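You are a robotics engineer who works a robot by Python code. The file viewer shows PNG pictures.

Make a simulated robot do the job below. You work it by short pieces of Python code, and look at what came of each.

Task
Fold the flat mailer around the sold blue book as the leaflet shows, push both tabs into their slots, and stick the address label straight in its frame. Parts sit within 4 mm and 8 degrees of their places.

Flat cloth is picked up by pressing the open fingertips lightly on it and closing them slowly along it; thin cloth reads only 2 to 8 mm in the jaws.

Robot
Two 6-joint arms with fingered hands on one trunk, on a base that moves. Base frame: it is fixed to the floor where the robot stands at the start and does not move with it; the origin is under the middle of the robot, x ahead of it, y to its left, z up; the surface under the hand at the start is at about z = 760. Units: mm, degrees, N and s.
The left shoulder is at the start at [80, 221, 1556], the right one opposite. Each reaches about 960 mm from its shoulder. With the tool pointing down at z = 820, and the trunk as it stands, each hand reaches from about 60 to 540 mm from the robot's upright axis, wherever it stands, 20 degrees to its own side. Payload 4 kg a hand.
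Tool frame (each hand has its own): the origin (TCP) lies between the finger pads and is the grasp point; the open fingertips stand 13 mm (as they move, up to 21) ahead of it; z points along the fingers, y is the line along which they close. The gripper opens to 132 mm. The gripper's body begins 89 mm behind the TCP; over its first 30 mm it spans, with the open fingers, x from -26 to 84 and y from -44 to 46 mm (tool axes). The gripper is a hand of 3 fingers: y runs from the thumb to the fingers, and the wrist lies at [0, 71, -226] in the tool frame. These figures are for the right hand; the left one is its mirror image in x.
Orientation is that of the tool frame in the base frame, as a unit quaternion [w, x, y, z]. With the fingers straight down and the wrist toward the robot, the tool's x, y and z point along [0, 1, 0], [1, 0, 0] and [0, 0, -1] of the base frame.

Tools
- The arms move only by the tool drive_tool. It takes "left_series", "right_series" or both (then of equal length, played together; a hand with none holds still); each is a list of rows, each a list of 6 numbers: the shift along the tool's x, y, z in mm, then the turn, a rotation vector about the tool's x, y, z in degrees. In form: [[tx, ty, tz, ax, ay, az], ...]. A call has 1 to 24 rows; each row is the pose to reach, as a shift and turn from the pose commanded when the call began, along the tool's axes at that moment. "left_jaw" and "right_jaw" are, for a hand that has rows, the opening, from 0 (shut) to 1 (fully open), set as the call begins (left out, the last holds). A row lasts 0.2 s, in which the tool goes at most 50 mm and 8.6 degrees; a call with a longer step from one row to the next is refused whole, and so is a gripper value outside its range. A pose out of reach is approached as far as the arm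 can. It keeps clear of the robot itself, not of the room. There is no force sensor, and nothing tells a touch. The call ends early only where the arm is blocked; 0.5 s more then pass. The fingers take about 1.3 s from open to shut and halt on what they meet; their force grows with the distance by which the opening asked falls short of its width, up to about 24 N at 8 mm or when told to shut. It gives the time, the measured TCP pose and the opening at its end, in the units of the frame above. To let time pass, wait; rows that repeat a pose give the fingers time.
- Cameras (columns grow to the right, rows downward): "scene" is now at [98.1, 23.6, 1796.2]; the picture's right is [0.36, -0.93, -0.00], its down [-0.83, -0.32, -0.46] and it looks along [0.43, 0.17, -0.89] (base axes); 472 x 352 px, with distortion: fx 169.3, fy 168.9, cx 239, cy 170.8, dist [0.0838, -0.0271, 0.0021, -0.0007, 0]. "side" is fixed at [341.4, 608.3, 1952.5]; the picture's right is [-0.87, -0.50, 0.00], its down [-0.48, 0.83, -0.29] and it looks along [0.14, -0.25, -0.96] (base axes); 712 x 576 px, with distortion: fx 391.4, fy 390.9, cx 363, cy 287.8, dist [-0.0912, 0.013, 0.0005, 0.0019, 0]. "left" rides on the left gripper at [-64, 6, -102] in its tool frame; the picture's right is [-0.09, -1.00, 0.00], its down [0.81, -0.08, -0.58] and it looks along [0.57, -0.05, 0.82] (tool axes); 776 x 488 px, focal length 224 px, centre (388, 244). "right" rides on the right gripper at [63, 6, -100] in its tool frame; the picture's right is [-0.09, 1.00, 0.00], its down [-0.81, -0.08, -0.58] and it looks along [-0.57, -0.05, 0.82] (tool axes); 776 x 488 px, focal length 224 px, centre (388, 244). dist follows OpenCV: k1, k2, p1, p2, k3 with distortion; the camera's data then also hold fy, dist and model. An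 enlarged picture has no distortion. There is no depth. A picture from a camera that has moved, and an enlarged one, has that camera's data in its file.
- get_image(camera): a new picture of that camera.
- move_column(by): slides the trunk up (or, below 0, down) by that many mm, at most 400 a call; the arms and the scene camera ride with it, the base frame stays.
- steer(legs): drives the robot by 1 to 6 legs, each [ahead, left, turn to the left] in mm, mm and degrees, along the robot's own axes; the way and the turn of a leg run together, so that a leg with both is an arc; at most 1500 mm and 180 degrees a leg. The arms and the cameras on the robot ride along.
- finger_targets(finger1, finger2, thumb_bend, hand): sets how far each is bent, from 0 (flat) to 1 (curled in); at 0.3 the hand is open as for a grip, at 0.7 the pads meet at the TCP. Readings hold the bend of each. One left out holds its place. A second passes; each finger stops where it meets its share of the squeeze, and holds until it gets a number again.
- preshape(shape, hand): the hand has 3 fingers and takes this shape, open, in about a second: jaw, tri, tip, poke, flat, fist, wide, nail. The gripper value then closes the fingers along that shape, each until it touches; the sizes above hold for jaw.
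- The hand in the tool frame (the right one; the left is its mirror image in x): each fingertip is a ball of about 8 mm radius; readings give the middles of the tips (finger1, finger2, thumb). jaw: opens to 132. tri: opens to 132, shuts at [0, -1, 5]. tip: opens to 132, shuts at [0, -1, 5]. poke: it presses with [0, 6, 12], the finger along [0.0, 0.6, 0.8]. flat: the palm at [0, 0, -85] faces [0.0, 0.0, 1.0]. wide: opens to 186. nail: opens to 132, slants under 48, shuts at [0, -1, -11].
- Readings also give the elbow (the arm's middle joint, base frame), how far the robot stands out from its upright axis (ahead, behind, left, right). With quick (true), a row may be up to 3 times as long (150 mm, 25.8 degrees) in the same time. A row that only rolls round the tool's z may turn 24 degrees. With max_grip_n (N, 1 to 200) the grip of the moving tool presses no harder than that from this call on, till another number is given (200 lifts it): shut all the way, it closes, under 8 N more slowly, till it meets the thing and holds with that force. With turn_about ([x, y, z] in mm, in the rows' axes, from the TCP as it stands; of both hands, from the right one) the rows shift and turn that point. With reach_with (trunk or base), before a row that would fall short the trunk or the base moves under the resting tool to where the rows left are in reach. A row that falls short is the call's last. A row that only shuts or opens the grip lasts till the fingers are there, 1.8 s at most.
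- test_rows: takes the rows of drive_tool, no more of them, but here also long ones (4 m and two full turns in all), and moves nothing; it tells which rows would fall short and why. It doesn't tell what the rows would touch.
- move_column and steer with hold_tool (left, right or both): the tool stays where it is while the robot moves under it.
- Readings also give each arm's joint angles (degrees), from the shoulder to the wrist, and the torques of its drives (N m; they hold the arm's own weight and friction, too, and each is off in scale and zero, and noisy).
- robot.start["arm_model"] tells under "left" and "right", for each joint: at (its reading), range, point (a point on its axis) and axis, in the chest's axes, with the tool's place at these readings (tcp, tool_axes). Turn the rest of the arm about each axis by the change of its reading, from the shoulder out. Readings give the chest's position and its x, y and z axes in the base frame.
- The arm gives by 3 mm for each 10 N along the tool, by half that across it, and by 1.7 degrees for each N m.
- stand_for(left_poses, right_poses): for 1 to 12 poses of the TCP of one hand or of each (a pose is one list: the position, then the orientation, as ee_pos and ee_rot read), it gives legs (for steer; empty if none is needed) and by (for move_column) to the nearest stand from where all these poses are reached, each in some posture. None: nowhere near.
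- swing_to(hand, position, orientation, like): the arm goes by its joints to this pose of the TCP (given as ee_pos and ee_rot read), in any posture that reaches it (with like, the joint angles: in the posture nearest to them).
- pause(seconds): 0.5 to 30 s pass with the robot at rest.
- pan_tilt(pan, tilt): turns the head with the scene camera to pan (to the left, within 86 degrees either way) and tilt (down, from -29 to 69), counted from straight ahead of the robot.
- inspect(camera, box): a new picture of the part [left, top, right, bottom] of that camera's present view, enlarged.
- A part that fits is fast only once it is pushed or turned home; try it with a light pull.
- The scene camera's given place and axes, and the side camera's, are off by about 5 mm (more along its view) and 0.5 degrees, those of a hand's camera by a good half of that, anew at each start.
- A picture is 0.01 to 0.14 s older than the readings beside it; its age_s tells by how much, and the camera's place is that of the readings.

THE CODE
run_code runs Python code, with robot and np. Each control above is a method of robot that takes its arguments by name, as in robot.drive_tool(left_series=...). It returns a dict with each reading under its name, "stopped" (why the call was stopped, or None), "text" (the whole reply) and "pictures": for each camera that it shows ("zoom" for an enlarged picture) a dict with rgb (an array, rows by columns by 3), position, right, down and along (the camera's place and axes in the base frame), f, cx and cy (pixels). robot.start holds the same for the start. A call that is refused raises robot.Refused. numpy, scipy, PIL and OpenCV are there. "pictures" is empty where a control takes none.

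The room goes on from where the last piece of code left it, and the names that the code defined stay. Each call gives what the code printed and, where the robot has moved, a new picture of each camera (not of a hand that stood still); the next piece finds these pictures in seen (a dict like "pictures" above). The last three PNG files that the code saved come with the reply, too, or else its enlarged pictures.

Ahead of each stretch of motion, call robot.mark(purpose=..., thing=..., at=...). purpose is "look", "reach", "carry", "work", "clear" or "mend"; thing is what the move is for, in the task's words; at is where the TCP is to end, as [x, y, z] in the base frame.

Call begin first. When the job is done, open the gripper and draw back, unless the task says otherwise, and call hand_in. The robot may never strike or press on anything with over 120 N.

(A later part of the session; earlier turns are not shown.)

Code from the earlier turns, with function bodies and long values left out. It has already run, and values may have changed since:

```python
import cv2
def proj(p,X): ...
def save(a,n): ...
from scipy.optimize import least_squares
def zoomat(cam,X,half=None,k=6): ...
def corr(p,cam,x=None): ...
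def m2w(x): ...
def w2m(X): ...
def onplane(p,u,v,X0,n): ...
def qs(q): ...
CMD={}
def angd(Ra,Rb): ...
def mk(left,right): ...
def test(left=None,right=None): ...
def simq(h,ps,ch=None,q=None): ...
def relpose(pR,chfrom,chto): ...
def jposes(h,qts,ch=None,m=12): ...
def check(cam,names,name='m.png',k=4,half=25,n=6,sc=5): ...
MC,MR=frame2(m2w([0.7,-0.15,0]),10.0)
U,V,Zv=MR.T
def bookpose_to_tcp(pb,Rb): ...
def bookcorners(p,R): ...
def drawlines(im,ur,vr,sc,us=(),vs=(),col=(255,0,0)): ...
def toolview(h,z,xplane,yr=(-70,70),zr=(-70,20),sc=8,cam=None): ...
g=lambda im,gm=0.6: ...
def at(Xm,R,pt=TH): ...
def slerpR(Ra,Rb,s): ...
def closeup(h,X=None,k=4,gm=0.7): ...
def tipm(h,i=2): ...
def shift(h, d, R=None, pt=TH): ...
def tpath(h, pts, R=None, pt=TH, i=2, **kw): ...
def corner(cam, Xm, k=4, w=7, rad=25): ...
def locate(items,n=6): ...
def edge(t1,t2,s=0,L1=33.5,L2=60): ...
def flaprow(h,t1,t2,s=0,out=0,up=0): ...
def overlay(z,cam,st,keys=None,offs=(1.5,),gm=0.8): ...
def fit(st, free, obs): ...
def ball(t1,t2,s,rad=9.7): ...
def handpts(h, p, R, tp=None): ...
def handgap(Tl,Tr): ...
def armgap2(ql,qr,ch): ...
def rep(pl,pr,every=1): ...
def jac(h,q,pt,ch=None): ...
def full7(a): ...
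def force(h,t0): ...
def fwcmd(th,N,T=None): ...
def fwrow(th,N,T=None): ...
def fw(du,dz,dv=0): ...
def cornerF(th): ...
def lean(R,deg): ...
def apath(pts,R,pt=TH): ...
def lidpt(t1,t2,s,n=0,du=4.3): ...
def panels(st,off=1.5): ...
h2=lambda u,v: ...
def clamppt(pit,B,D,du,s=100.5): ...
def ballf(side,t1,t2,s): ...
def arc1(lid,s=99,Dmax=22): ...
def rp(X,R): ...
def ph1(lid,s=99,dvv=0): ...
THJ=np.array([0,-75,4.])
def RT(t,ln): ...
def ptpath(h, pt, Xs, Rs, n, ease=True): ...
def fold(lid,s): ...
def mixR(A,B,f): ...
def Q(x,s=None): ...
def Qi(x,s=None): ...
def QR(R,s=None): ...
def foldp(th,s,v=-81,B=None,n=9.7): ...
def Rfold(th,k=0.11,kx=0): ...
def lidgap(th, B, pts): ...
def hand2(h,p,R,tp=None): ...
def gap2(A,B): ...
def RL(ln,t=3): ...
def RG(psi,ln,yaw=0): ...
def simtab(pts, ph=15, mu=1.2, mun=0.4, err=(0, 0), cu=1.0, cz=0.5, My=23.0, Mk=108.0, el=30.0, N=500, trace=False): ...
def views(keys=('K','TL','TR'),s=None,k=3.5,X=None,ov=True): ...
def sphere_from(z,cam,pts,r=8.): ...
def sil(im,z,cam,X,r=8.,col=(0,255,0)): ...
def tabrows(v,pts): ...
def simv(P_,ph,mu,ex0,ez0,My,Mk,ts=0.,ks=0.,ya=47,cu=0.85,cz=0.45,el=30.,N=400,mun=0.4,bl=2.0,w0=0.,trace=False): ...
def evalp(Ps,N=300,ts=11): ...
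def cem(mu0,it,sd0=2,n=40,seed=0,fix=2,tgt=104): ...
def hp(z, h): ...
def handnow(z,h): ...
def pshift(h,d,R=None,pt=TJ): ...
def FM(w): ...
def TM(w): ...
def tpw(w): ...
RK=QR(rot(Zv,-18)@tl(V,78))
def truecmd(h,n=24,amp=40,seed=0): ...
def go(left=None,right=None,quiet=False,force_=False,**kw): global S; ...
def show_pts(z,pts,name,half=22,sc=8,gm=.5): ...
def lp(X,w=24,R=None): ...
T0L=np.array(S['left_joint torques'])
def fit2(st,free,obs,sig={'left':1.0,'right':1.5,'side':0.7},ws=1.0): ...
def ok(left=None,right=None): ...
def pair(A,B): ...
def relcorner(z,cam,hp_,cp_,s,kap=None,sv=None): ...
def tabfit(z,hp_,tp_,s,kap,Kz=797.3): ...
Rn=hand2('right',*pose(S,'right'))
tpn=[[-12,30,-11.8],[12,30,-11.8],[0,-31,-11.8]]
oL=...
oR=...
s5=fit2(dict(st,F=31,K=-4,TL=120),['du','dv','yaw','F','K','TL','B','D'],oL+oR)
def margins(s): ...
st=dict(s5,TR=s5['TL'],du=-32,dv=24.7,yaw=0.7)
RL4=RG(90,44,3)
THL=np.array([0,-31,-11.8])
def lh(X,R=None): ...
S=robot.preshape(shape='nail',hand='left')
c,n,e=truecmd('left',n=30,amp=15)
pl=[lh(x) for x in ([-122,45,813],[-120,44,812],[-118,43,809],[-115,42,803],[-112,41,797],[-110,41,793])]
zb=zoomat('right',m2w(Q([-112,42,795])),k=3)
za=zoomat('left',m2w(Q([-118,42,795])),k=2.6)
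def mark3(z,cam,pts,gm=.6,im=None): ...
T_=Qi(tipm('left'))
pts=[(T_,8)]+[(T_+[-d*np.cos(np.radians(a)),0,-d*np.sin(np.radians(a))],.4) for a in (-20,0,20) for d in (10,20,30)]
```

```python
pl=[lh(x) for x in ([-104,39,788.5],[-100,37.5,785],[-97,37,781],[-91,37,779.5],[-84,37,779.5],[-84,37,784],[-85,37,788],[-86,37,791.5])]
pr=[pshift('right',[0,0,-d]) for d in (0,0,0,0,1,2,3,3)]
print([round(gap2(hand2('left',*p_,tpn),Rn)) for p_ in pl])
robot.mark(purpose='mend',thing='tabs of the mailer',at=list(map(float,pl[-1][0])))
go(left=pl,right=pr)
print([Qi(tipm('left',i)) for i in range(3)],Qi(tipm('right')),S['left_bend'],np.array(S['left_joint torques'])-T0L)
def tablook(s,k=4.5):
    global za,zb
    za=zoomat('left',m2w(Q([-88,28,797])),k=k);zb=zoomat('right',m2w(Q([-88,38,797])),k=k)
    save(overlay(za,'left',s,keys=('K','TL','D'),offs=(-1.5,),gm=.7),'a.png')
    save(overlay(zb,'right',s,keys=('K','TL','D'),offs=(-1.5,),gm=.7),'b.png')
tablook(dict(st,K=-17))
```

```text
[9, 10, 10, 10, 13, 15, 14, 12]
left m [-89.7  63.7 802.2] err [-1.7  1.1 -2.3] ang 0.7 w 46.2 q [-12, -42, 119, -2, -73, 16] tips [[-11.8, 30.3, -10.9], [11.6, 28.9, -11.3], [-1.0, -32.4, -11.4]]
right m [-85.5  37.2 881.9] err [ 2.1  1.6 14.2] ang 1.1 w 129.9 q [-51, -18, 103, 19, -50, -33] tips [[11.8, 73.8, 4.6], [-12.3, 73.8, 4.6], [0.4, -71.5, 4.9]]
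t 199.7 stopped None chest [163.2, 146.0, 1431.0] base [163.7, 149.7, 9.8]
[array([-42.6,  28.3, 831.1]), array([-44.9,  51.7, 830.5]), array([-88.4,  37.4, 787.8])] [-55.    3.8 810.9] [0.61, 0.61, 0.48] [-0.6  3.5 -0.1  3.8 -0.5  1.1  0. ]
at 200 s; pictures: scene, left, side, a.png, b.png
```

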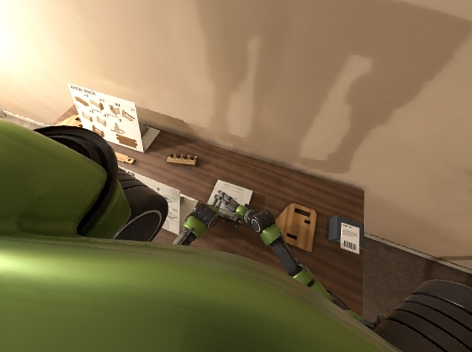

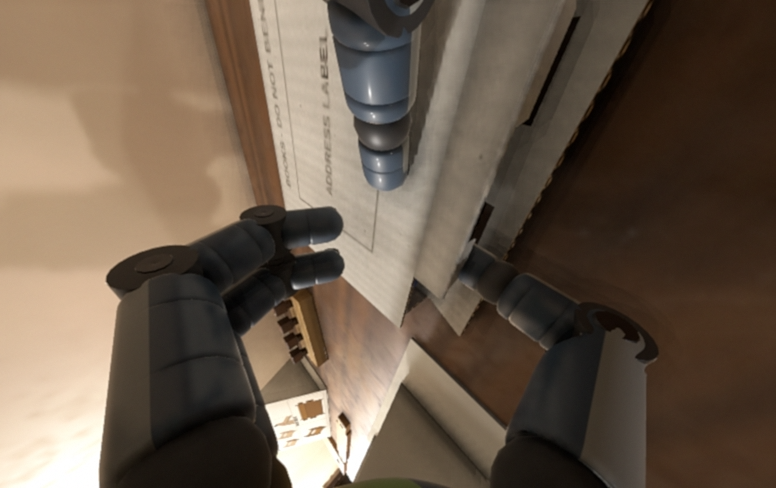

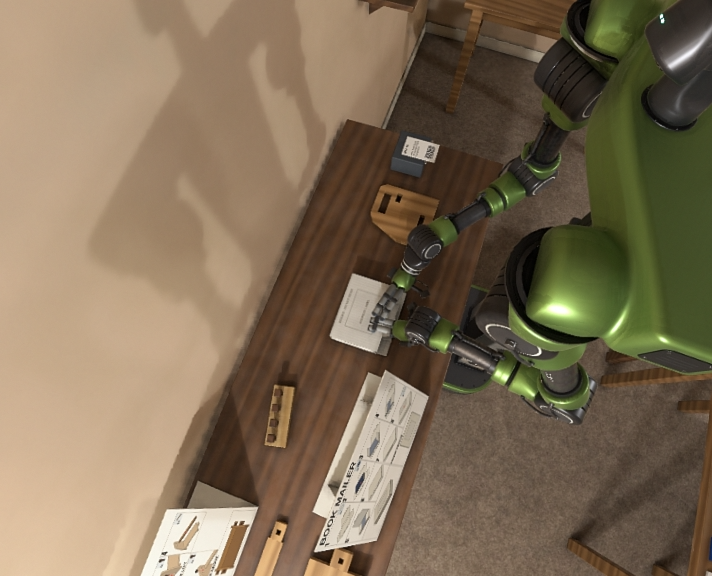

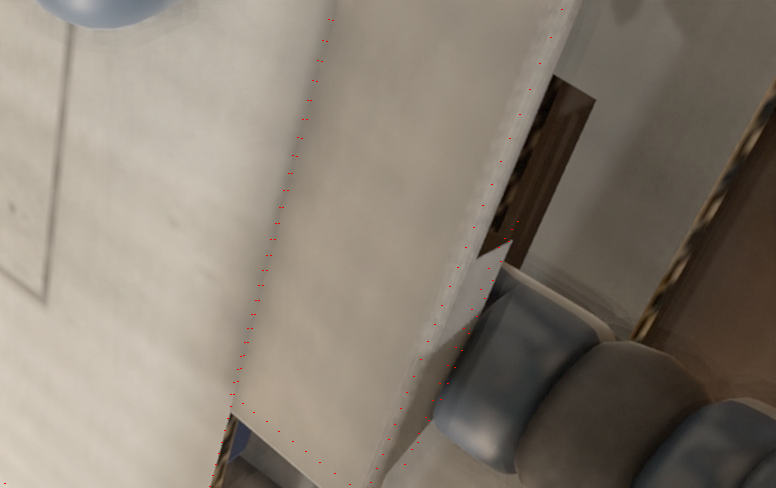

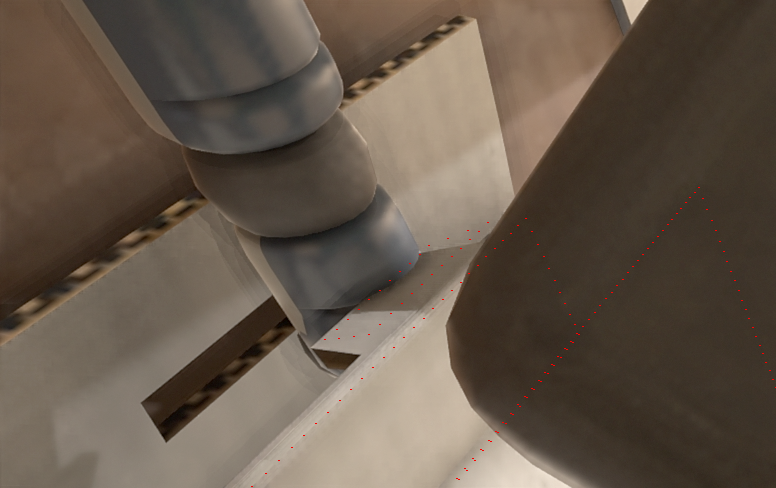

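```python
def tabmeas(hp_,tp_,z=None,cam='left',s=None,k0=-18):
    z=za if z is None else z;s=st if s is None else s
    zc=corr(z,cam);H=Qi(w2m(onplane(zc,hp_[0]+.5,hp_[1]+.5,np.array([0,0,799.]),Zv)),s)
    def pt(kap,T):
        a=np.radians(kap);b=np.radians(kap+T);K_=H+[0,0,-1.5]
        return K_+22*np.array([-np.cos(a),0,-np.sin(a)])+9*np.array([-np.cos(b),0,-np.sin(b)])+1.5*np.array([-np.sin(b),0,np.cos(b)])+[0,-35,0]
    r=least_squares(lambda x: proj(zc,m2w(Q(pt(*x),s)))-np.array(tp_)-.5,[k0,110.]);return np.round(r.x,1),np.round(H,1),np.round(pt(*r.x),1)
print('before',tabmeas((231,413),(512,239)),force('left',T0L)@MR if len(force('left',T0L))==3 else force('left',T0L))
pl=[lh(x) for x in ([-89,37,792],[-92,37,792.5],[-95,37,792.5])]
go(left=pl)
print([Qi(tipm('left',i)) for i in range(3)],Qi(tipm('right')),S['left_bend'],np.array(S['left_joint torques'])-T0L,force('left',T0L)[:3]@MR)
tablook(dict(st,K=-20))
```

```text
before (array([-13.8, 119.7]), array([-73.6,  58.5, 799. ]), array([-94. ,  23.5, 793.7])) [ 2.9 -0.4  7.3]
left m [-96.9  62.3 804.5] err [ 0.1 -0.2 -1. ] ang 0.8 w 41.6 q [-13, -43, 120, -2, -72, 17] tips [[-11.8, 30.3, -10.9], [11.6, 28.9, -11.3], [0.4, -28.8, -12.2]]
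t 201.3 stopped None chest [163.4, 146.2, 1431.1] base [163.8, 149.7, 9.8]
[array([-49.9,  27. , 833.4]), array([-52.2,  50.3, 832.9]), array([-93.5,  37.6, 793. ])] [-53.4   3.7 809.1] [0.61, 0.61, 0.48] [-1.1  1.8 -0.2  3.  -0.1  0.3  0. ] [-1.2 -0.9  8.3]
at 201 s; pictures: scene, left, side, a.png, b.png
```

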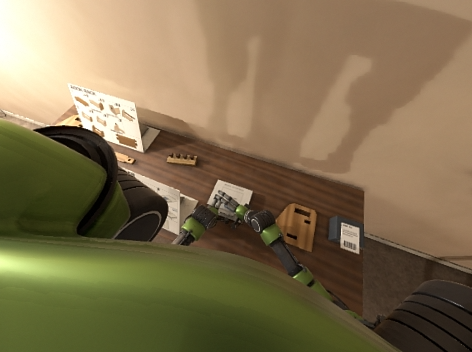

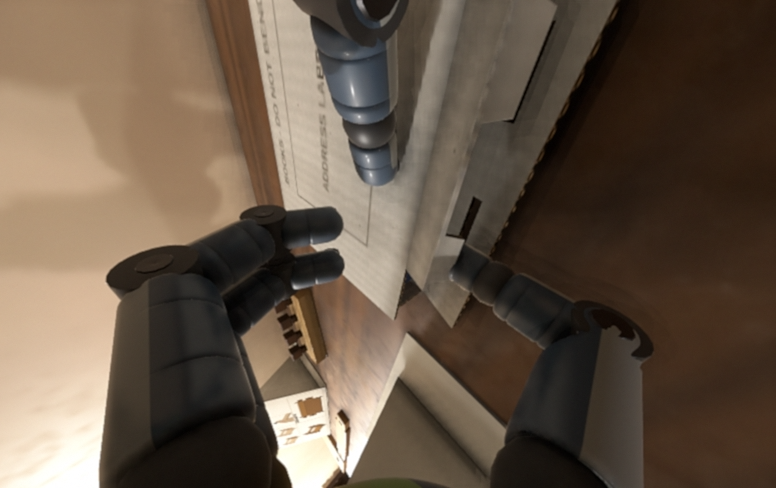

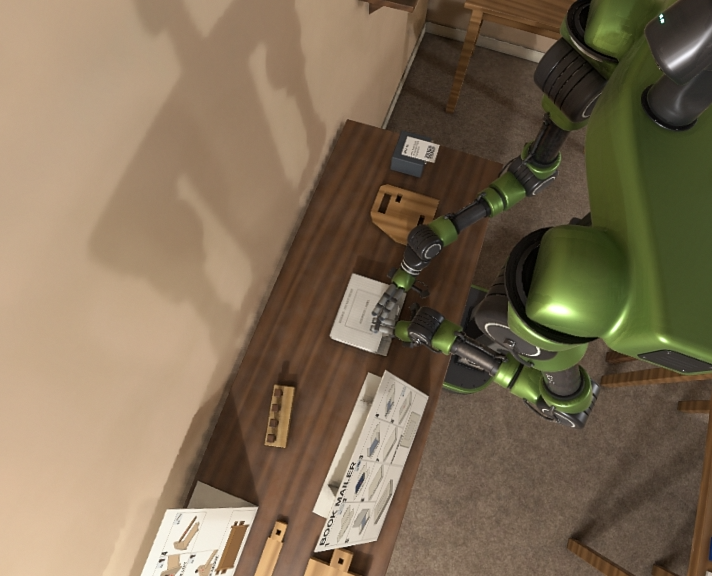

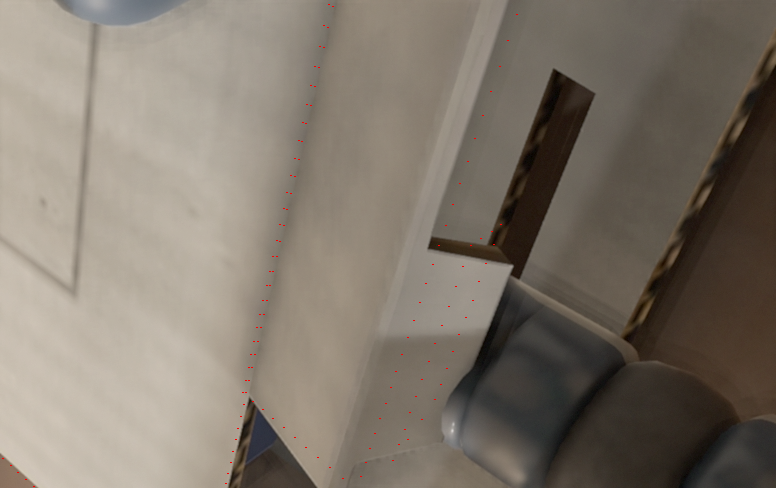

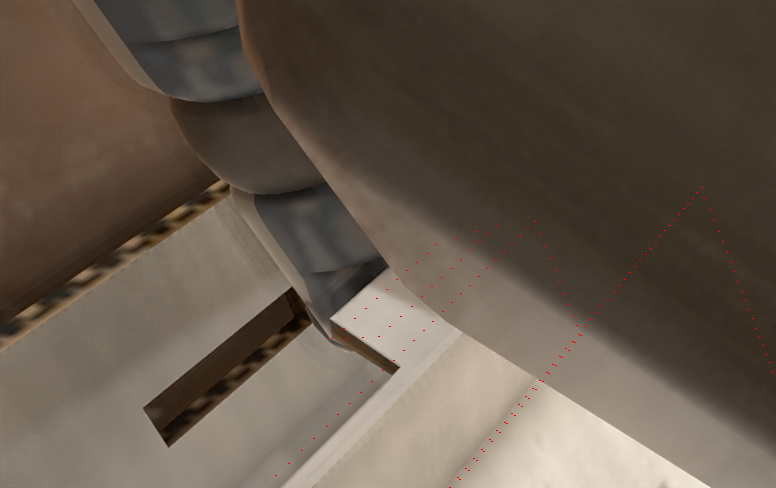

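```python
print(tabmeas((250,398),(513,265),k0=-35))
oL=[(za,'left','K',3,-1.5,250,398),(za,'left','TL',1,-1.5,513,265),(za,'left','TL',2,-1.5,443,443),(za,'left','SL',1,1.5,595,94),(za,'left','SL',0,1.5,554,68)]
oR=[(zb,'right','TL',1,-1.5,330,320),(zb,'right','SL',2,1.5,291,286),(zb,'right','SL',1,1.5,143,407),(zb,'right','SL',0,1.5,168,447)]
s6=fit2(dict(st,F=22,K=-35,TL=105),['du','dv','F','K','TL'],oL+oR);margins(s6)
save(np.vstack([overlay(za,'left',s6,keys=('K','TL','D'),offs=(-1.5,),gm=.7),overlay(zb,'right',s6,keys=('K','TL','D'),offs=(-1.5,),gm=.7)]),'a.png')
```

```text
(array([-30.2,  94.9]), array([-74.1,  55.9, 799. ]), array([-98.3,  20.9, 801.1]))
{'du': (-32.5, 0.9), 'dv': (23.9, 0.9), 'F': (20.8, 1.3), 'K': (-31.0, 0.9), 'TL': (93.8, 1.9)} cam offs {'left': [-0.4, 0.5, -0.0], 'right': [1.0, -1.1, -2.2]}
res/sig [-1.3 -2.4  0.5  0.1 -0.2  1.   0.5  0.6  0.4  0.6 -0.5  1.3  1.9 -1.6 -0.2  0.2 -0.9 -0. ]
{'K': [[-73.3, 797.5], [-92.2, 808.8]], 'TL': [[-92.2, 808.8], [-96.3, 800.7]], 'F': [[-72.3, 761.5], [-103.0, 773.1]]}
d outer/inner 24.6 21.8 radius from wall hinge 47.3 44.7 [-97.6 801.4] [-94.9 800.1]
at 201 s; pictures: a.png
```

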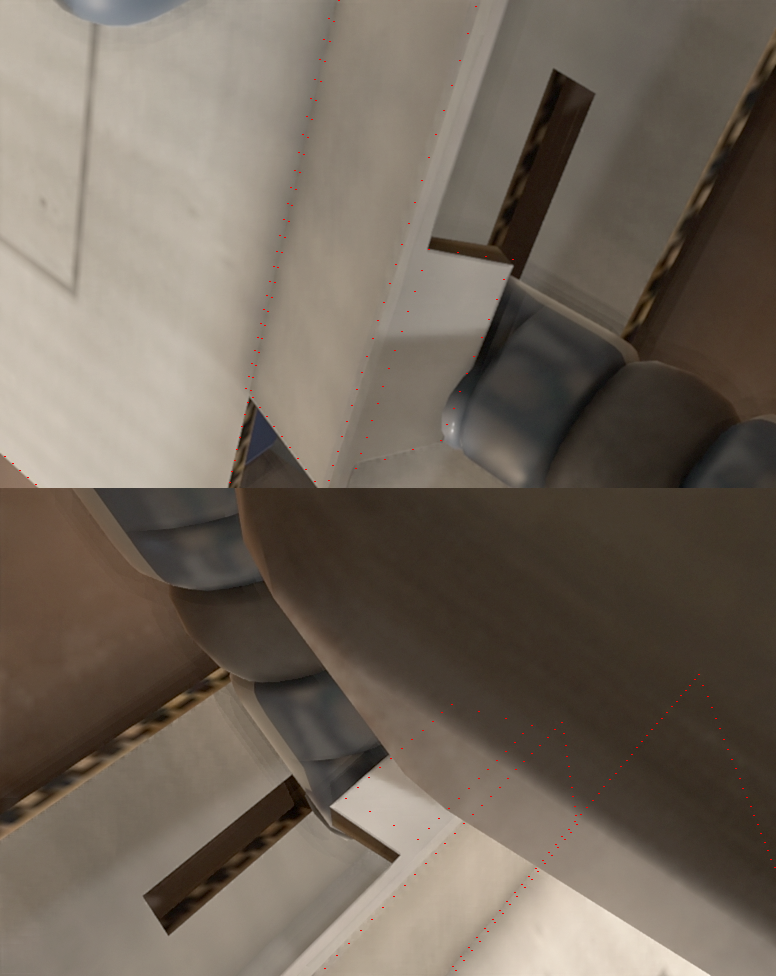

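```python
RL5=RG(90,39,3)
pl=[lh([-93,37,788]),lh([-93,37,783.5]),lh([-101,42,784]),lh([-111,52,785],mixR(RL4,RL5,.4)),lh([-117,66,782],mixR(RL4,RL5,.8)),lh([-117,74,777],RL5)]
pr=[pshift('right',[0,0,d]) for d in (1,2,2,2,2,2)]
robot.mark(purpose='reach',thing='front wall of the mailer',at=list(map(float,pl[-1][0])))
go(left=pl,right=pr)
print([Qi(tipm('left',i)) for i in range(3)],Qi(tipm('right')),S['left_bend'],np.array(S['left_joint torques'])-T0L)
T0L=np.array(S['left_joint torques'])
s2=dict(st,K=-14,TL=106,TR=106,F=26)
za=zoomat('left',m2w(Q([-90,36,790])),k=3.6);zb=zoomat('right',m2w(Q([-90,48,792])),k=3.6)
save(overlay(za,'left',s2,keys=('K','TL','D','F'),offs=(-1.5,),gm=.7),'a.png')
save(overlay(zb,'right',s2,keys=('K','TL','D','F'),offs=(-1.5,),gm=.7),'b.png')
```

```text
left m [-120.2   98.3  786.5] err [-1.7 -1.  -0.8] ang 0.8 w 42.1 q [10, -44, 118, 0, -75, -7] tips [[-11.8, 30.3, -10.9], [11.6, 28.9, -11.3], [0.2, -30.1, -12.4]]
right m [-84.3  37.3 881.8] err [ 3.3  1.7 12.1] ang 1.3 w 131.2 q [-51, -18, 103, 20, -50, -34] tips [[11.8, 73.8, 4.6], [-12.3, 73.8, 4.6], [0.5, -75.0, 5.6]]
t 203.1 stopped None chest [163.2, 146.0, 1431.1] base [163.7, 149.7, 9.8]
[array([-70.2,  63.4, 814. ]), array([-72.5,  86.7, 813.6]), array([-118.4,   73.6,  777. ])] [-53.8   4.7 807.1] [0.61, 0.61, 0.48] [-0.4  2.   0.4  0.2 -0.1 -0.2 -0. ]
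at 203 s; pictures: scene, left, side, a.png, b.png
```

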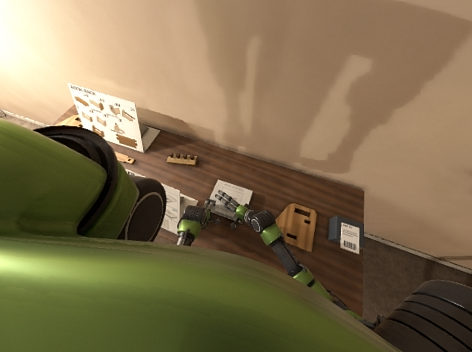

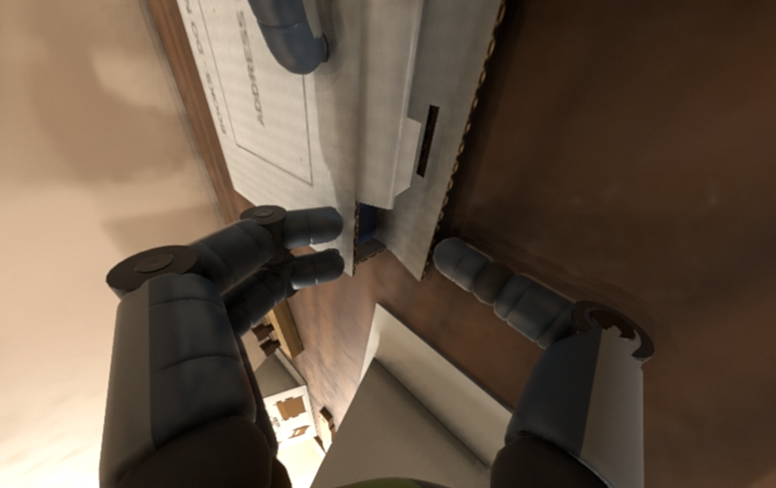

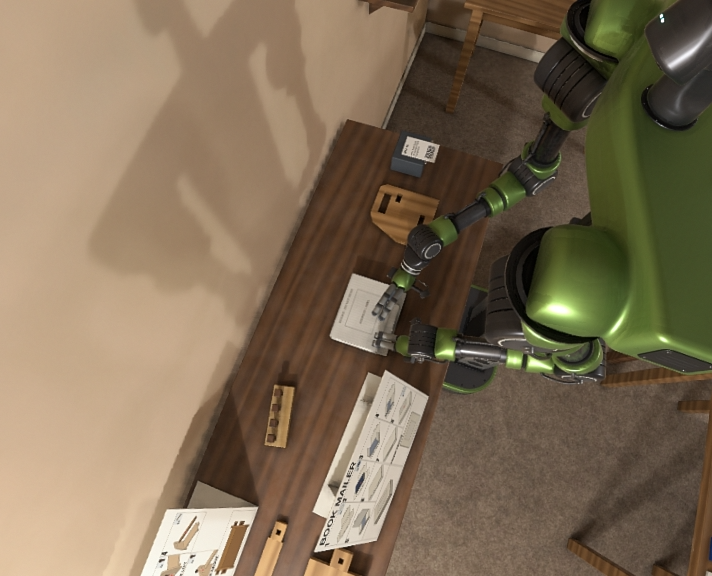

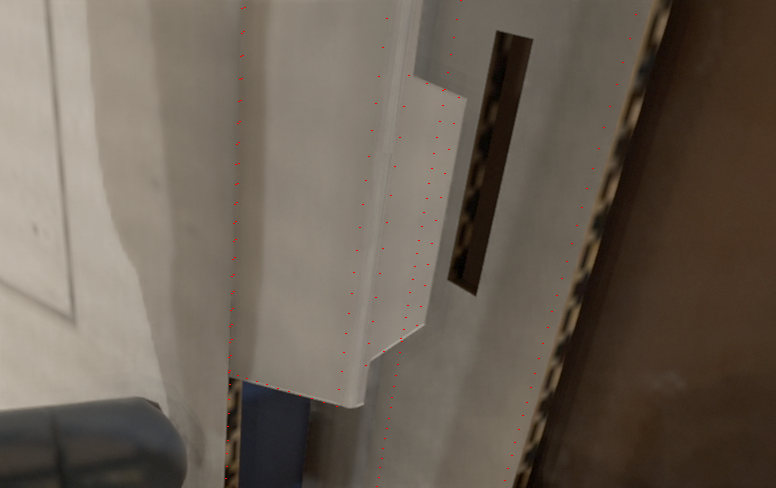

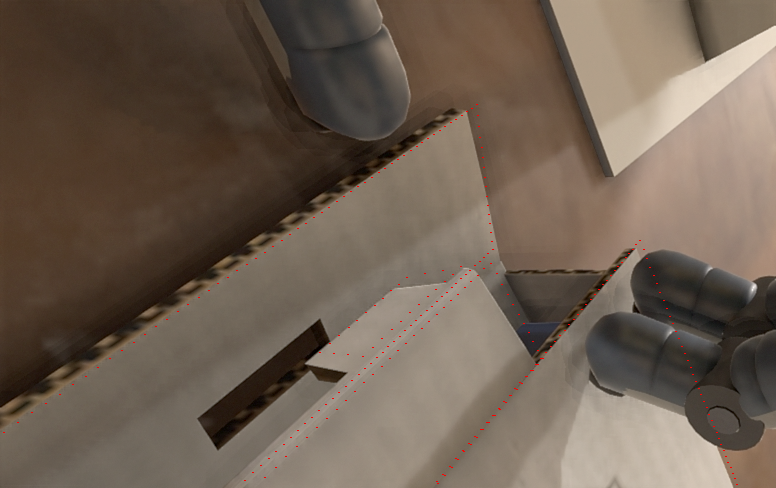

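```python
oL=[(za,'left','K',3,-1.5,230,376),(za,'left','TL',1,-1.5,466,99),(za,'left','TL',2,-1.5,424,325),(za,'left','SL',1,1.5,533,39),(za,'left','SL',2,1.5,476,296),(za,'left','SL',0,1.5,497,30),(za,'left','SL',3,1.5,448,280)]
oR=[(zb,'right','K',3,-1.5,537,364),(zb,'right','D',2,-1.5,637,247),(zb,'right','TL',1,-1.5,305,364),(zb,'right','TL',2,-1.5,396,288),(zb,'right','SL',2,1.5,319,319),(zb,'right','SL',1,1.5,198,419),(zb,'right','SL',0,1.5,218,450),(zb,'right','F',2,1.5,467,110)]
s5=fit2(dict(st,F=22,K=-12,TL=106),['du','dv','yaw','F','K','TL','B','D'],oL+oR);margins(s5)
print(tabfit(zb,(537,364),(305,364),st,s5['K']),tabmeas((230,376),(466,99)))
```

```text
{'du': (-32.0, 0.9), 'dv': (24.1, 0.9), 'yaw': (0.6, 0.2), 'F': (18.1, 1.0), 'K': (-10.2, 0.9), 'TL': (107.2, 1.7), 'B': (85.1, 0.5), 'D': (95.4, 0.4)} cam offs {'left': [-0.5, 0.5, 1.0], 'right': [1.0, -1.0, 0.0]}
res/sig [-0.4  0.1  0.4 -0.6  0.1 -0.1  0.4  0.9  0.5 -0.4 -0.4  0.9 -0.5 -1.   0.5  0.6 -0.8 -0.8  1.  -0.1 -0.7  0.   0.1 -0.4 -0.7 -0.4  0.1  0.5  0.5  0.3]
{'K': [[-73.8, 797.2], [-95.5, 801.0]], 'TL': [[-95.5, 801.0], [-94.3, 792.0]], 'F': [[-72.3, 761.5], [-103.5, 771.7]]}
d outer/inner 22.7 19.7 radius from wall hinge 38.4 37.0 [-95.8 791.8] [-92.9 792.2]
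(array([105.7,  -0.3]), array([-72.8,  54.3, 798.8]), array([-148.,  -68.,  906.])) (array([ -7.4, 107. ]), array([-73.4,  56.4, 799. ]), array([-95.2,  21.4, 791.2]))
at 203 s; pictures: none, as the robot has not moved
```

```python
st=dict(s5,TR=s5['TL']);RL5=RG(90,38,3)
def TN(w): return np.array([0,-(w+19)/2,-11.5])
def ln_(X,w=46,R=None): return at(Q(X),RL5 if R is None else R,TN(w))
pl=[ln_(x) for x in ([-116,74,772.5],[-111,74,771.3],[-105,74,771.8],[-101,74,774],[-99,74,777.5],[-96.5,74,780.5],[-93,74,783],[-87,74,783.5],[-81,74,783],[-75,74,782.5])]
robot.mark(purpose='work',thing='front wall of the mailer',at=list(map(float,pl[-1][0])))
go(left=pl,left_jaw=46/132)
print([Qi(tipm('left',i)) for i in range(3)],Qi(tipm('right')),S['left_bend'],force('left',T0L)[:3]@MR)
s2=dict(st,F=90)
za=zoomat('left',m2w(Q([-80,50,788])),k=2.8);zb=zoomat('right',m2w(Q([-82,58,790])),k=4);zc_=zoomat('side',m2w(Q([-20,0,799])),k=6)
save(overlay(za,'left',s2,keys=('K','TL','F','D'),offs=(-1.5,),gm=.6),'a.png')
save(overlay(zb,'right',s2,keys=('K','TL','F','D'),offs=(-1.5,),gm=.6),'b.png')
save(overlay(zc_,'side',s2,keys=('K','F','D'),offs=(-1.5,),gm=.9),'c.png')
```

```text
left m [-81.4  99.8 793.1] err [-6.2  0.5 -0.3] ang 0.9 w 45.8 q [7, -37, 118, -1, -83, -3] tips [[-11.5, 30.2, -11.0], [11.2, 31.3, -10.8], [0.2, -30.6, -13.0]]
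t 205.7 stopped None chest [161.7, 146.4, 1431.7] base [163.7, 149.7, 9.8]
[array([-30.9,  65.2, 820.1]), array([-30.8,  87.9, 820.9]), array([-80.7,  75.2, 784.7])] [-54.1   5.6 808.1] [0.6, 0.6, 0.48] [10.9 -2.2 -4.8]
at 206 s; pictures: scene, left, side, a.png, b.png, c.png
```

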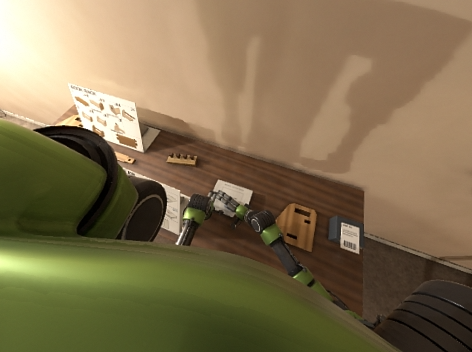

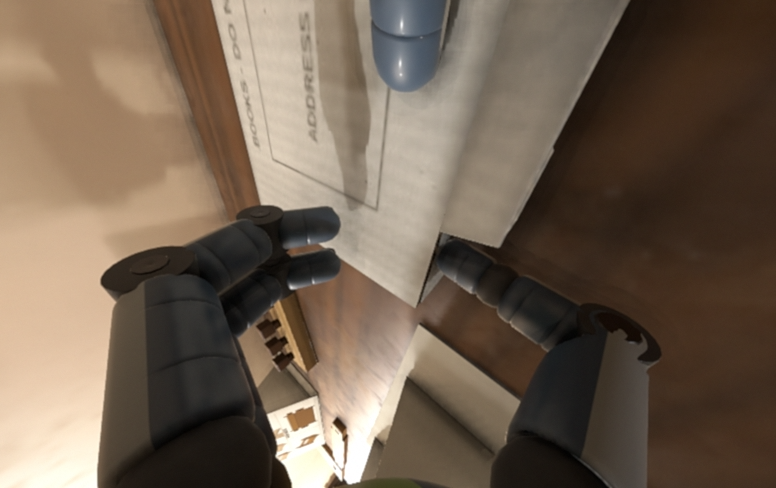

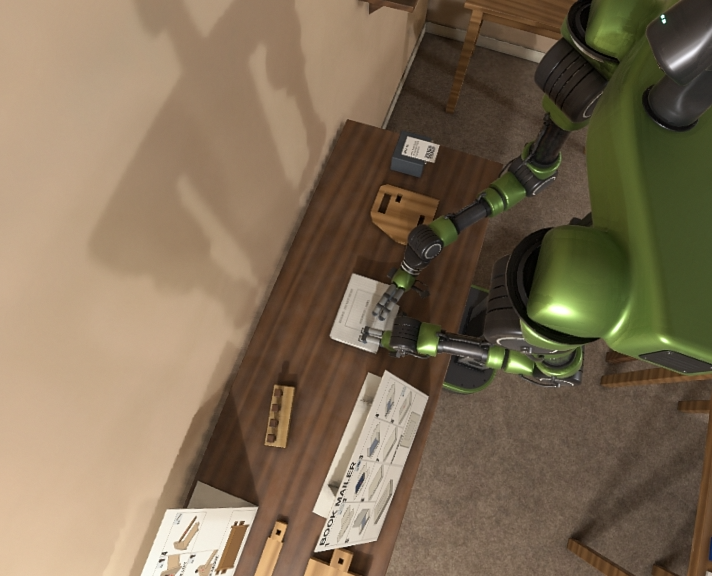

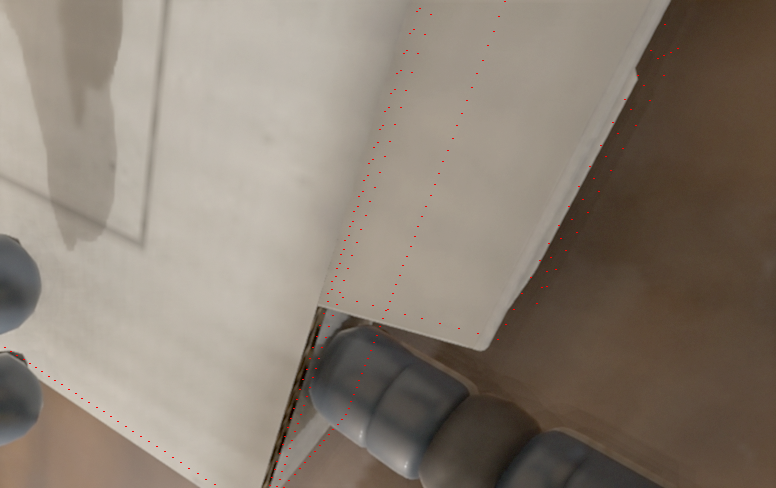

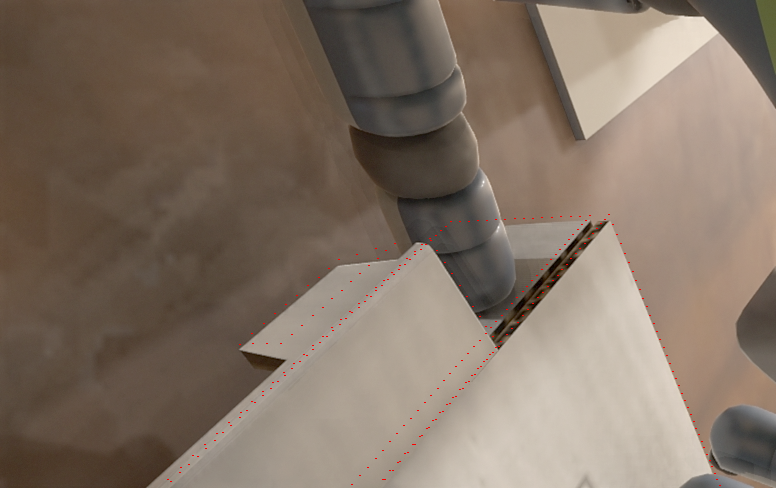

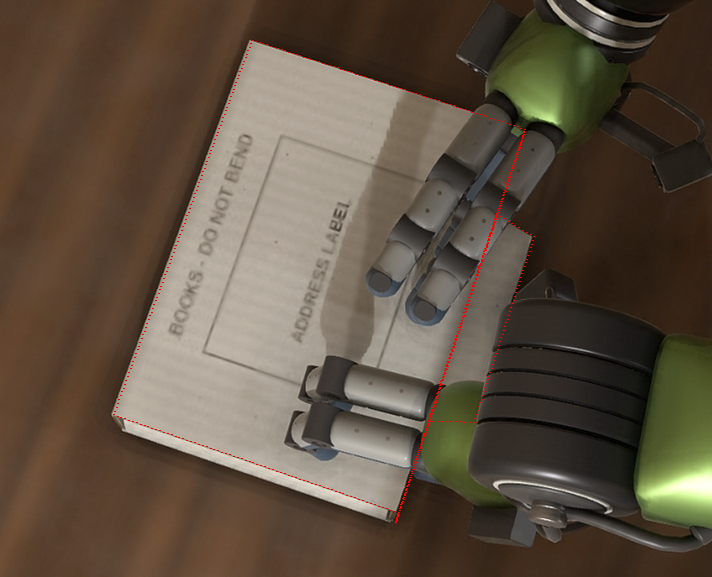

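```python
def tpN(w): return [[-11.5,(w+15)/2,-11],[11.5,(w+15)/2,-11],[0,-(w+15)/2,-12.5]]
RKn=CMD['right'][1]
print('right R vs RK',angd(RKn,RK))
Ks=[(-53,812),(-75,820),(-90,815),(-93.5,805.6),(-95,798),(-93,792),(-90,787),(-86.8,782)]
for w,ln in [(46,24),(36,29),(28,35),(24,38)]:
    R_=RG(90,ln,3);Lf=at(Q([-81,75,783]),R_,np.array(tpN(w)[2]))
    print('w',w,'ln',ln,'fingers',np.round(Qi(w2m(Lf[0]+Lf[1]@np.array(tpN(w)[0]))),1),ok([Lf]))
    for v in (-10,5,15,25):
        print('   v',v,[round(gap2(hand2('left',*Lf,tpN(w)),hand2('right',*at(Q([u,v,z]),RKn,THJ)))) for u,z in Ks])
print(pair(hand2('left',*Lf,tpN(24)),hand2('right',*at(Q([-86.8,15,782]),RKn,THJ))))
```

```text
right R vs RK 0.0
w 46 ln 24 fingers [-24.1  66.5 806.4] OK
   v -10 [12, 4, 4, 5, 4, 3, 3, 3]
   v 5 [0, -10, -11, -9, -10, -12, -12, -12]
   v 15 [-7, -20, -21, -18, -19, -21, -22, -21]
   v 25 [-13, -29, -31, -27, -28, -31, -32, -31]
w 36 ln 29 fingers [-35.1  65.9 806.4] OK
   v -10 [24, 11, 4, 4, 5, 5, 5, 6]
   v 5 [14, -2, -10, -11, -9, -9, -8, -7]
   v 15 [9, -9, -19, -20, -18, -17, -17, -15]
   v 25 [5, -14, -27, -28, -26, -25, -24, -22]
w 28 ln 35 fingers [-44.4  65.4 806.4] OK
   v -10 [40, 24, 13, 10, 10, 12, 14, 15]
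   v 5 [32, 14, 2, -1, -2, 1, 3, 4]
   v 15 [28, 9, -4, -8, -8, -5, -3, -2]
   v 25 [23, 5, -9, -13, -14, -10, -8, -6]
w 24 ln 38 fingers [-48.8  65.2 805.8] OK
   v -10 [48, 31, 20, 16, 15, 17, 20, 21]
   v 5 [41, 22, 10, 6, 5, 7, 10, 11]
   v 15 [32, 16, 5, 0, -1, 2, 5, 6]
   v 25 [22, 11, 1, -4, -5, -2, 0, 2]
(6, np.int64(39), array([-139.,   72.,  917.]), np.float64(40.0), np.int64(0), array([-91.,  48., 927.]), np.float64(8.0))
at 206 s; pictures: scene, side
```

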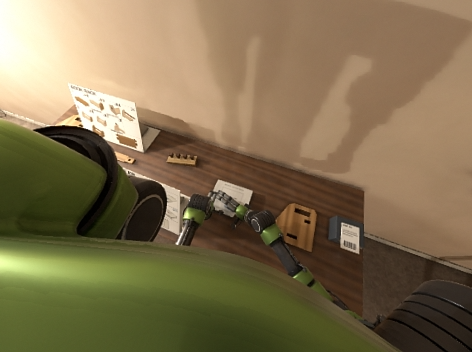

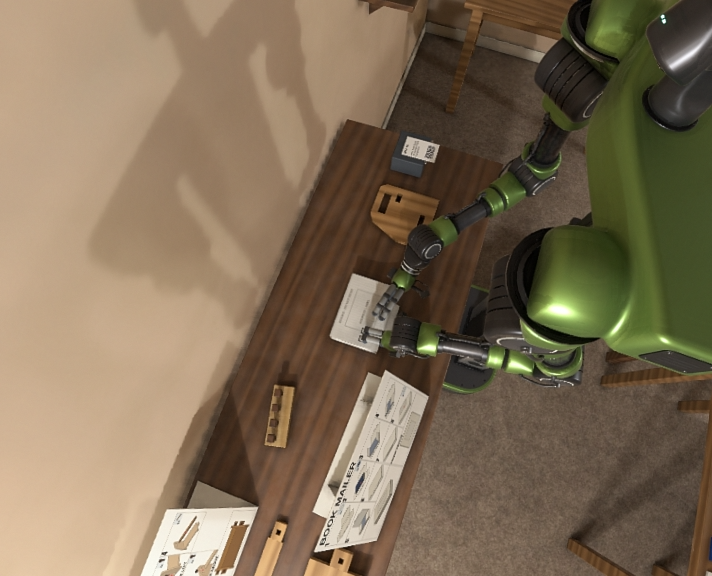

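```python
def TN(w): return np.array([0,-(w+18)/2,-11.5])
print(Qi(w2m(CMD['left'][0]+CMD['left'][1]@TN(46))))
pl=[ln_(x,20) for x in ([-75.5,74,783],[-75,74,781],[-75,74,779],[-75,74,777.5])]
robot.mark(purpose='work',thing='lid and front wall of the mailer',at=list(map(float,pl[-1][0])))
go(left=pl,left_jaw=20/132)
print([Qi(tipm('left',i)) for i in range(3)],Qi(tipm('right')),S['left_bend'],force('left',T0L)[:3]@MR)
s2=dict(st,F=90)
za=zoomat('left',m2w(Q([-72,55,792])),k=2.8);zb=zoomat('right',m2w(Q([-72,62,793])),k=4)
save(overlay(za,'left',s2,keys=('K','TL','F','D'),offs=(-1.5,),gm=.6),'a.png')
save(overlay(zb,'right',s2,keys=('K','TL','F','D'),offs=(-1.5,),gm=.6),'b.png')
```

```text
[-74.6  74.  782.8]
left m [-88.5  99.  783.8] err [-2.6  0.3  3.7] ang 0.9 w 37.5 q [7, -38, 116, 0, -80, -4] tips [[-12.4, 25.4, -11.6], [12.0, 24.4, -11.4], [0.3, -27.6, -12.4]]
t 206.8 stopped None chest [161.7, 146.1, 1431.8] base [163.8, 149.7, 9.8]
[array([-42.4,  63.5, 808.5]), array([-44. ,  87.8, 808. ]), array([-84.9,  74.7, 776.4])] [-54.3   5.4 808. ] [0.65, 0.65, 0.48] [  5.8  -0.4 -11.1]
at 207 s; pictures: scene, left, side, a.png, b.png
```

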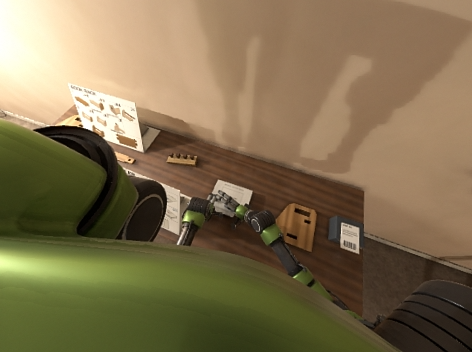

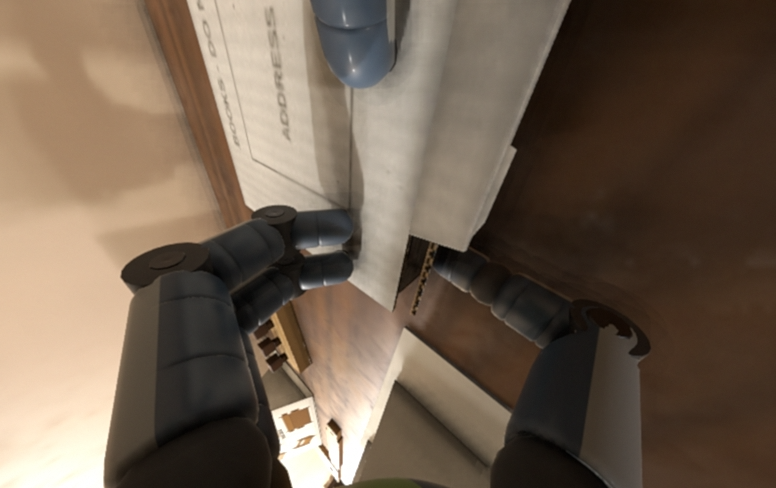

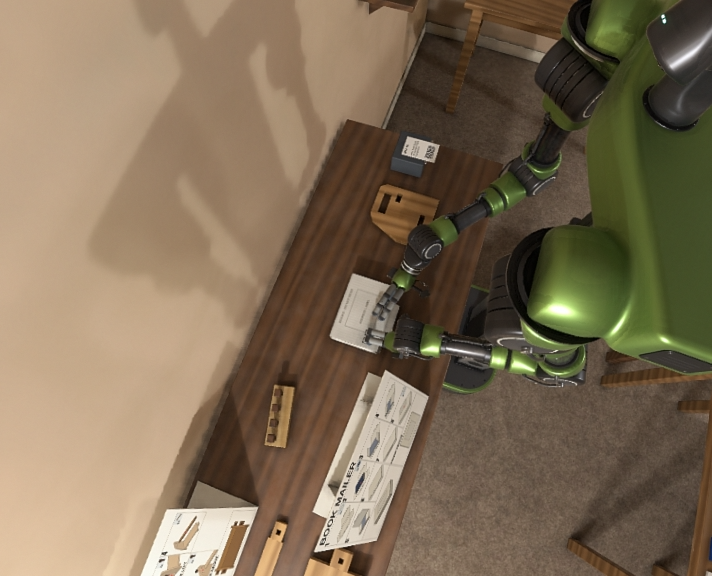

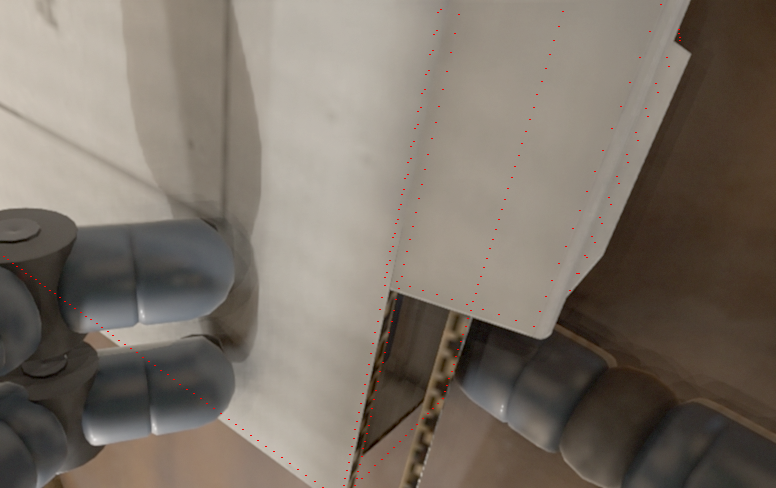

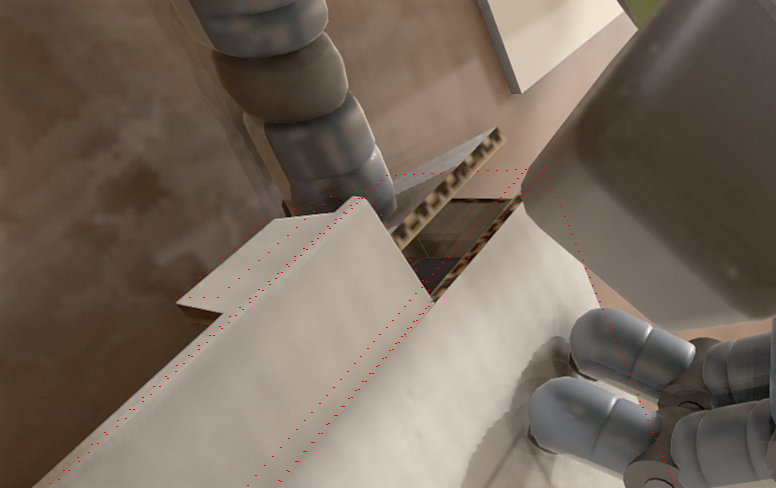

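```python
pl=[ln_([-82,74,786],20),ln_([-94,74,789],20)]
robot.mark(purpose='mend',thing='front wall of the mailer',at=list(map(float,pl[-1][0])))
go(left=pl)
print([Qi(tipm('left',i)) for i in range(3)],Qi(tipm('right')),S['left_bend'],force('left',T0L)[:3]@MR)
s2=dict(st,F=68)
zb=zoomat('right',m2w(Q([-82,62,793])),k=4)
save(overlay(zb,'right',s2,keys=('K','TL','F','D'),offs=(-1.5,),gm=.6),'b.png')
```

```text
left m [-105.6   98.8  792.2] err [-0.7  0.3  0.6] ang 0.8 w 28.5 q [8, -41, 118, -1, -79, -5] tips [[-12.2, 18.7, -12.3], [12.5, 20.4, -11.8], [0.3, -21.8, -13.9]]
t 207.7 stopped None chest [162.5, 147.4, 1430.8] base [163.7, 149.7, 9.8]
[array([-65.1,  63.4, 813.3]), array([-64.5,  88.1, 814.2]), array([-98.4,  74.7, 789.6])] [-54.3   5.5 807.9] [0.69, 0.68, 0.48] [ 1.9 -0.3  2.4]
at 208 s; pictures: scene, left, side, b.png
```

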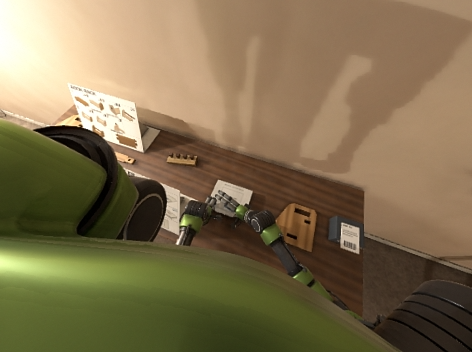

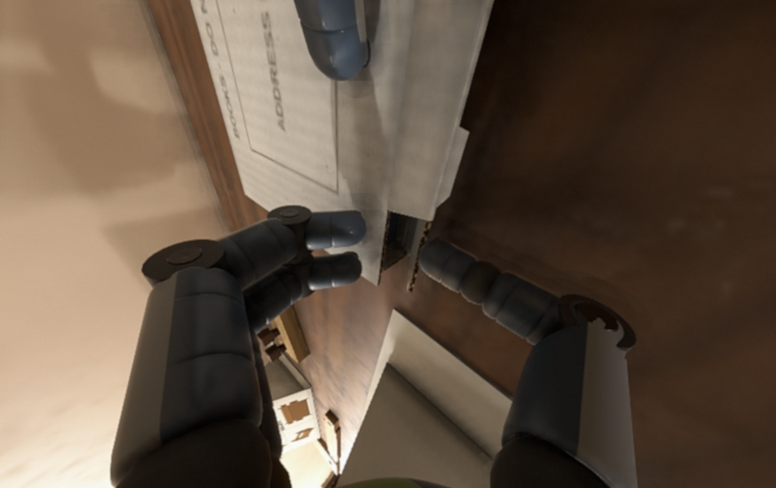

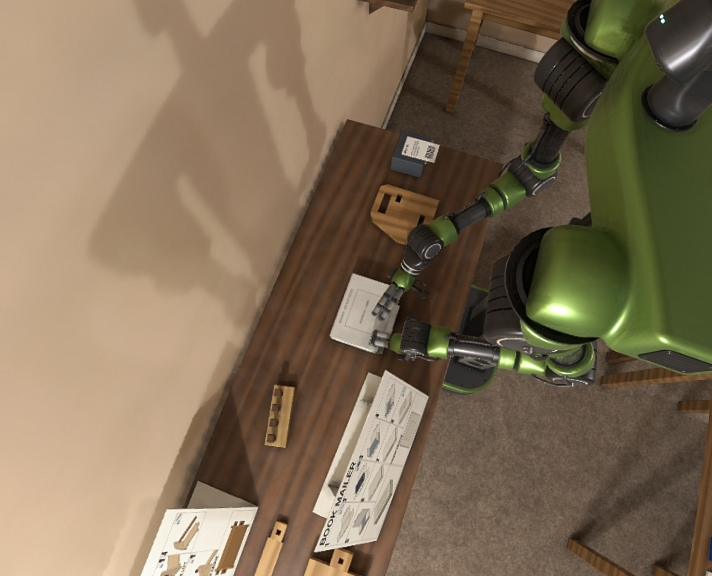

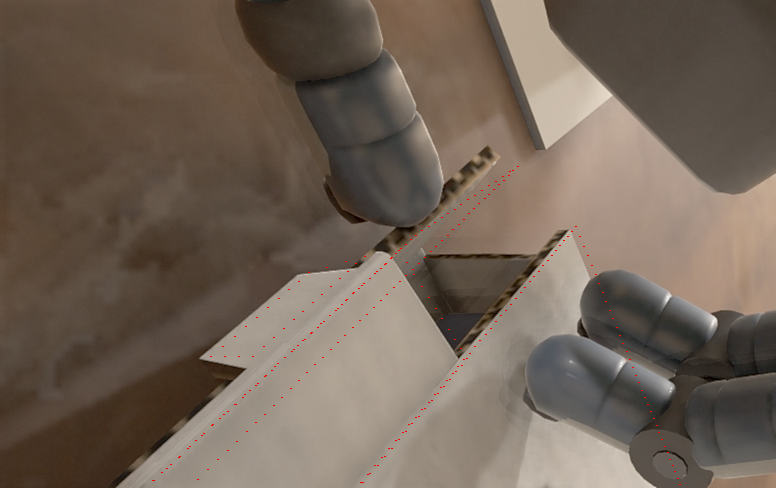

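```python
PT=np.array([0,-20.5,-13.])
def lq(X): return at(Q(X),RL5,PT)
pl=[lq(x) for x in ([-101,74,788],[-100,74,785.5],[-94,74,785.5],[-88,74,786.5],[-81,74,786.5],[-75,74,786],[-74.5,74,782],[-74.5,74,778])]
robot.mark(purpose='work',thing='lid and front wall of the mailer',at=list(map(float,pl[-1][0])))
go(left=pl,left_jaw=25/132)
print([Qi(tipm('left',i)) for i in range(3)],Qi(tipm('right')),S['left_bend'],force('left',T0L)[:3]@MR)
s2=dict(st,F=90)
za=zoomat('left',m2w(Q([-72,55,792])),k=2.8);zb=zoomat('right',m2w(Q([-72,62,793])),k=4)
save(overlay(za,'left',s2,keys=('K','TL','F','D'),offs=(-1.5,),gm=.6),'a.png')
save(overlay(zb,'right',s2,keys=('K','TL','F','D'),offs=(-1.5,),gm=.6),'b.png')
```

```text
left m [-89.2  98.2 785.3] err [-6.  -0.6  4.9] ang 0.9 w 28.6 q [7, -38, 116, -1, -80, -4] tips [[-12.5, 21.5, -12.1], [11.8, 20.4, -12.0], [-0.4, -21.8, -13.4]]
t 210.0 stopped None chest [160.3, 146.3, 1431.5] base [163.6, 149.7, 9.8]
[array([-46.5,  62.5, 808. ]), array([-48.2,  86.7, 807.4]), array([-81.8,  73.4, 782.4])] [-54.8   6.2 807.5] [0.68, 0.68, 0.48] [ 11.5  -2.6 -18.2]
at 210 s; pictures: scene, left, side, a.png, b.png
```

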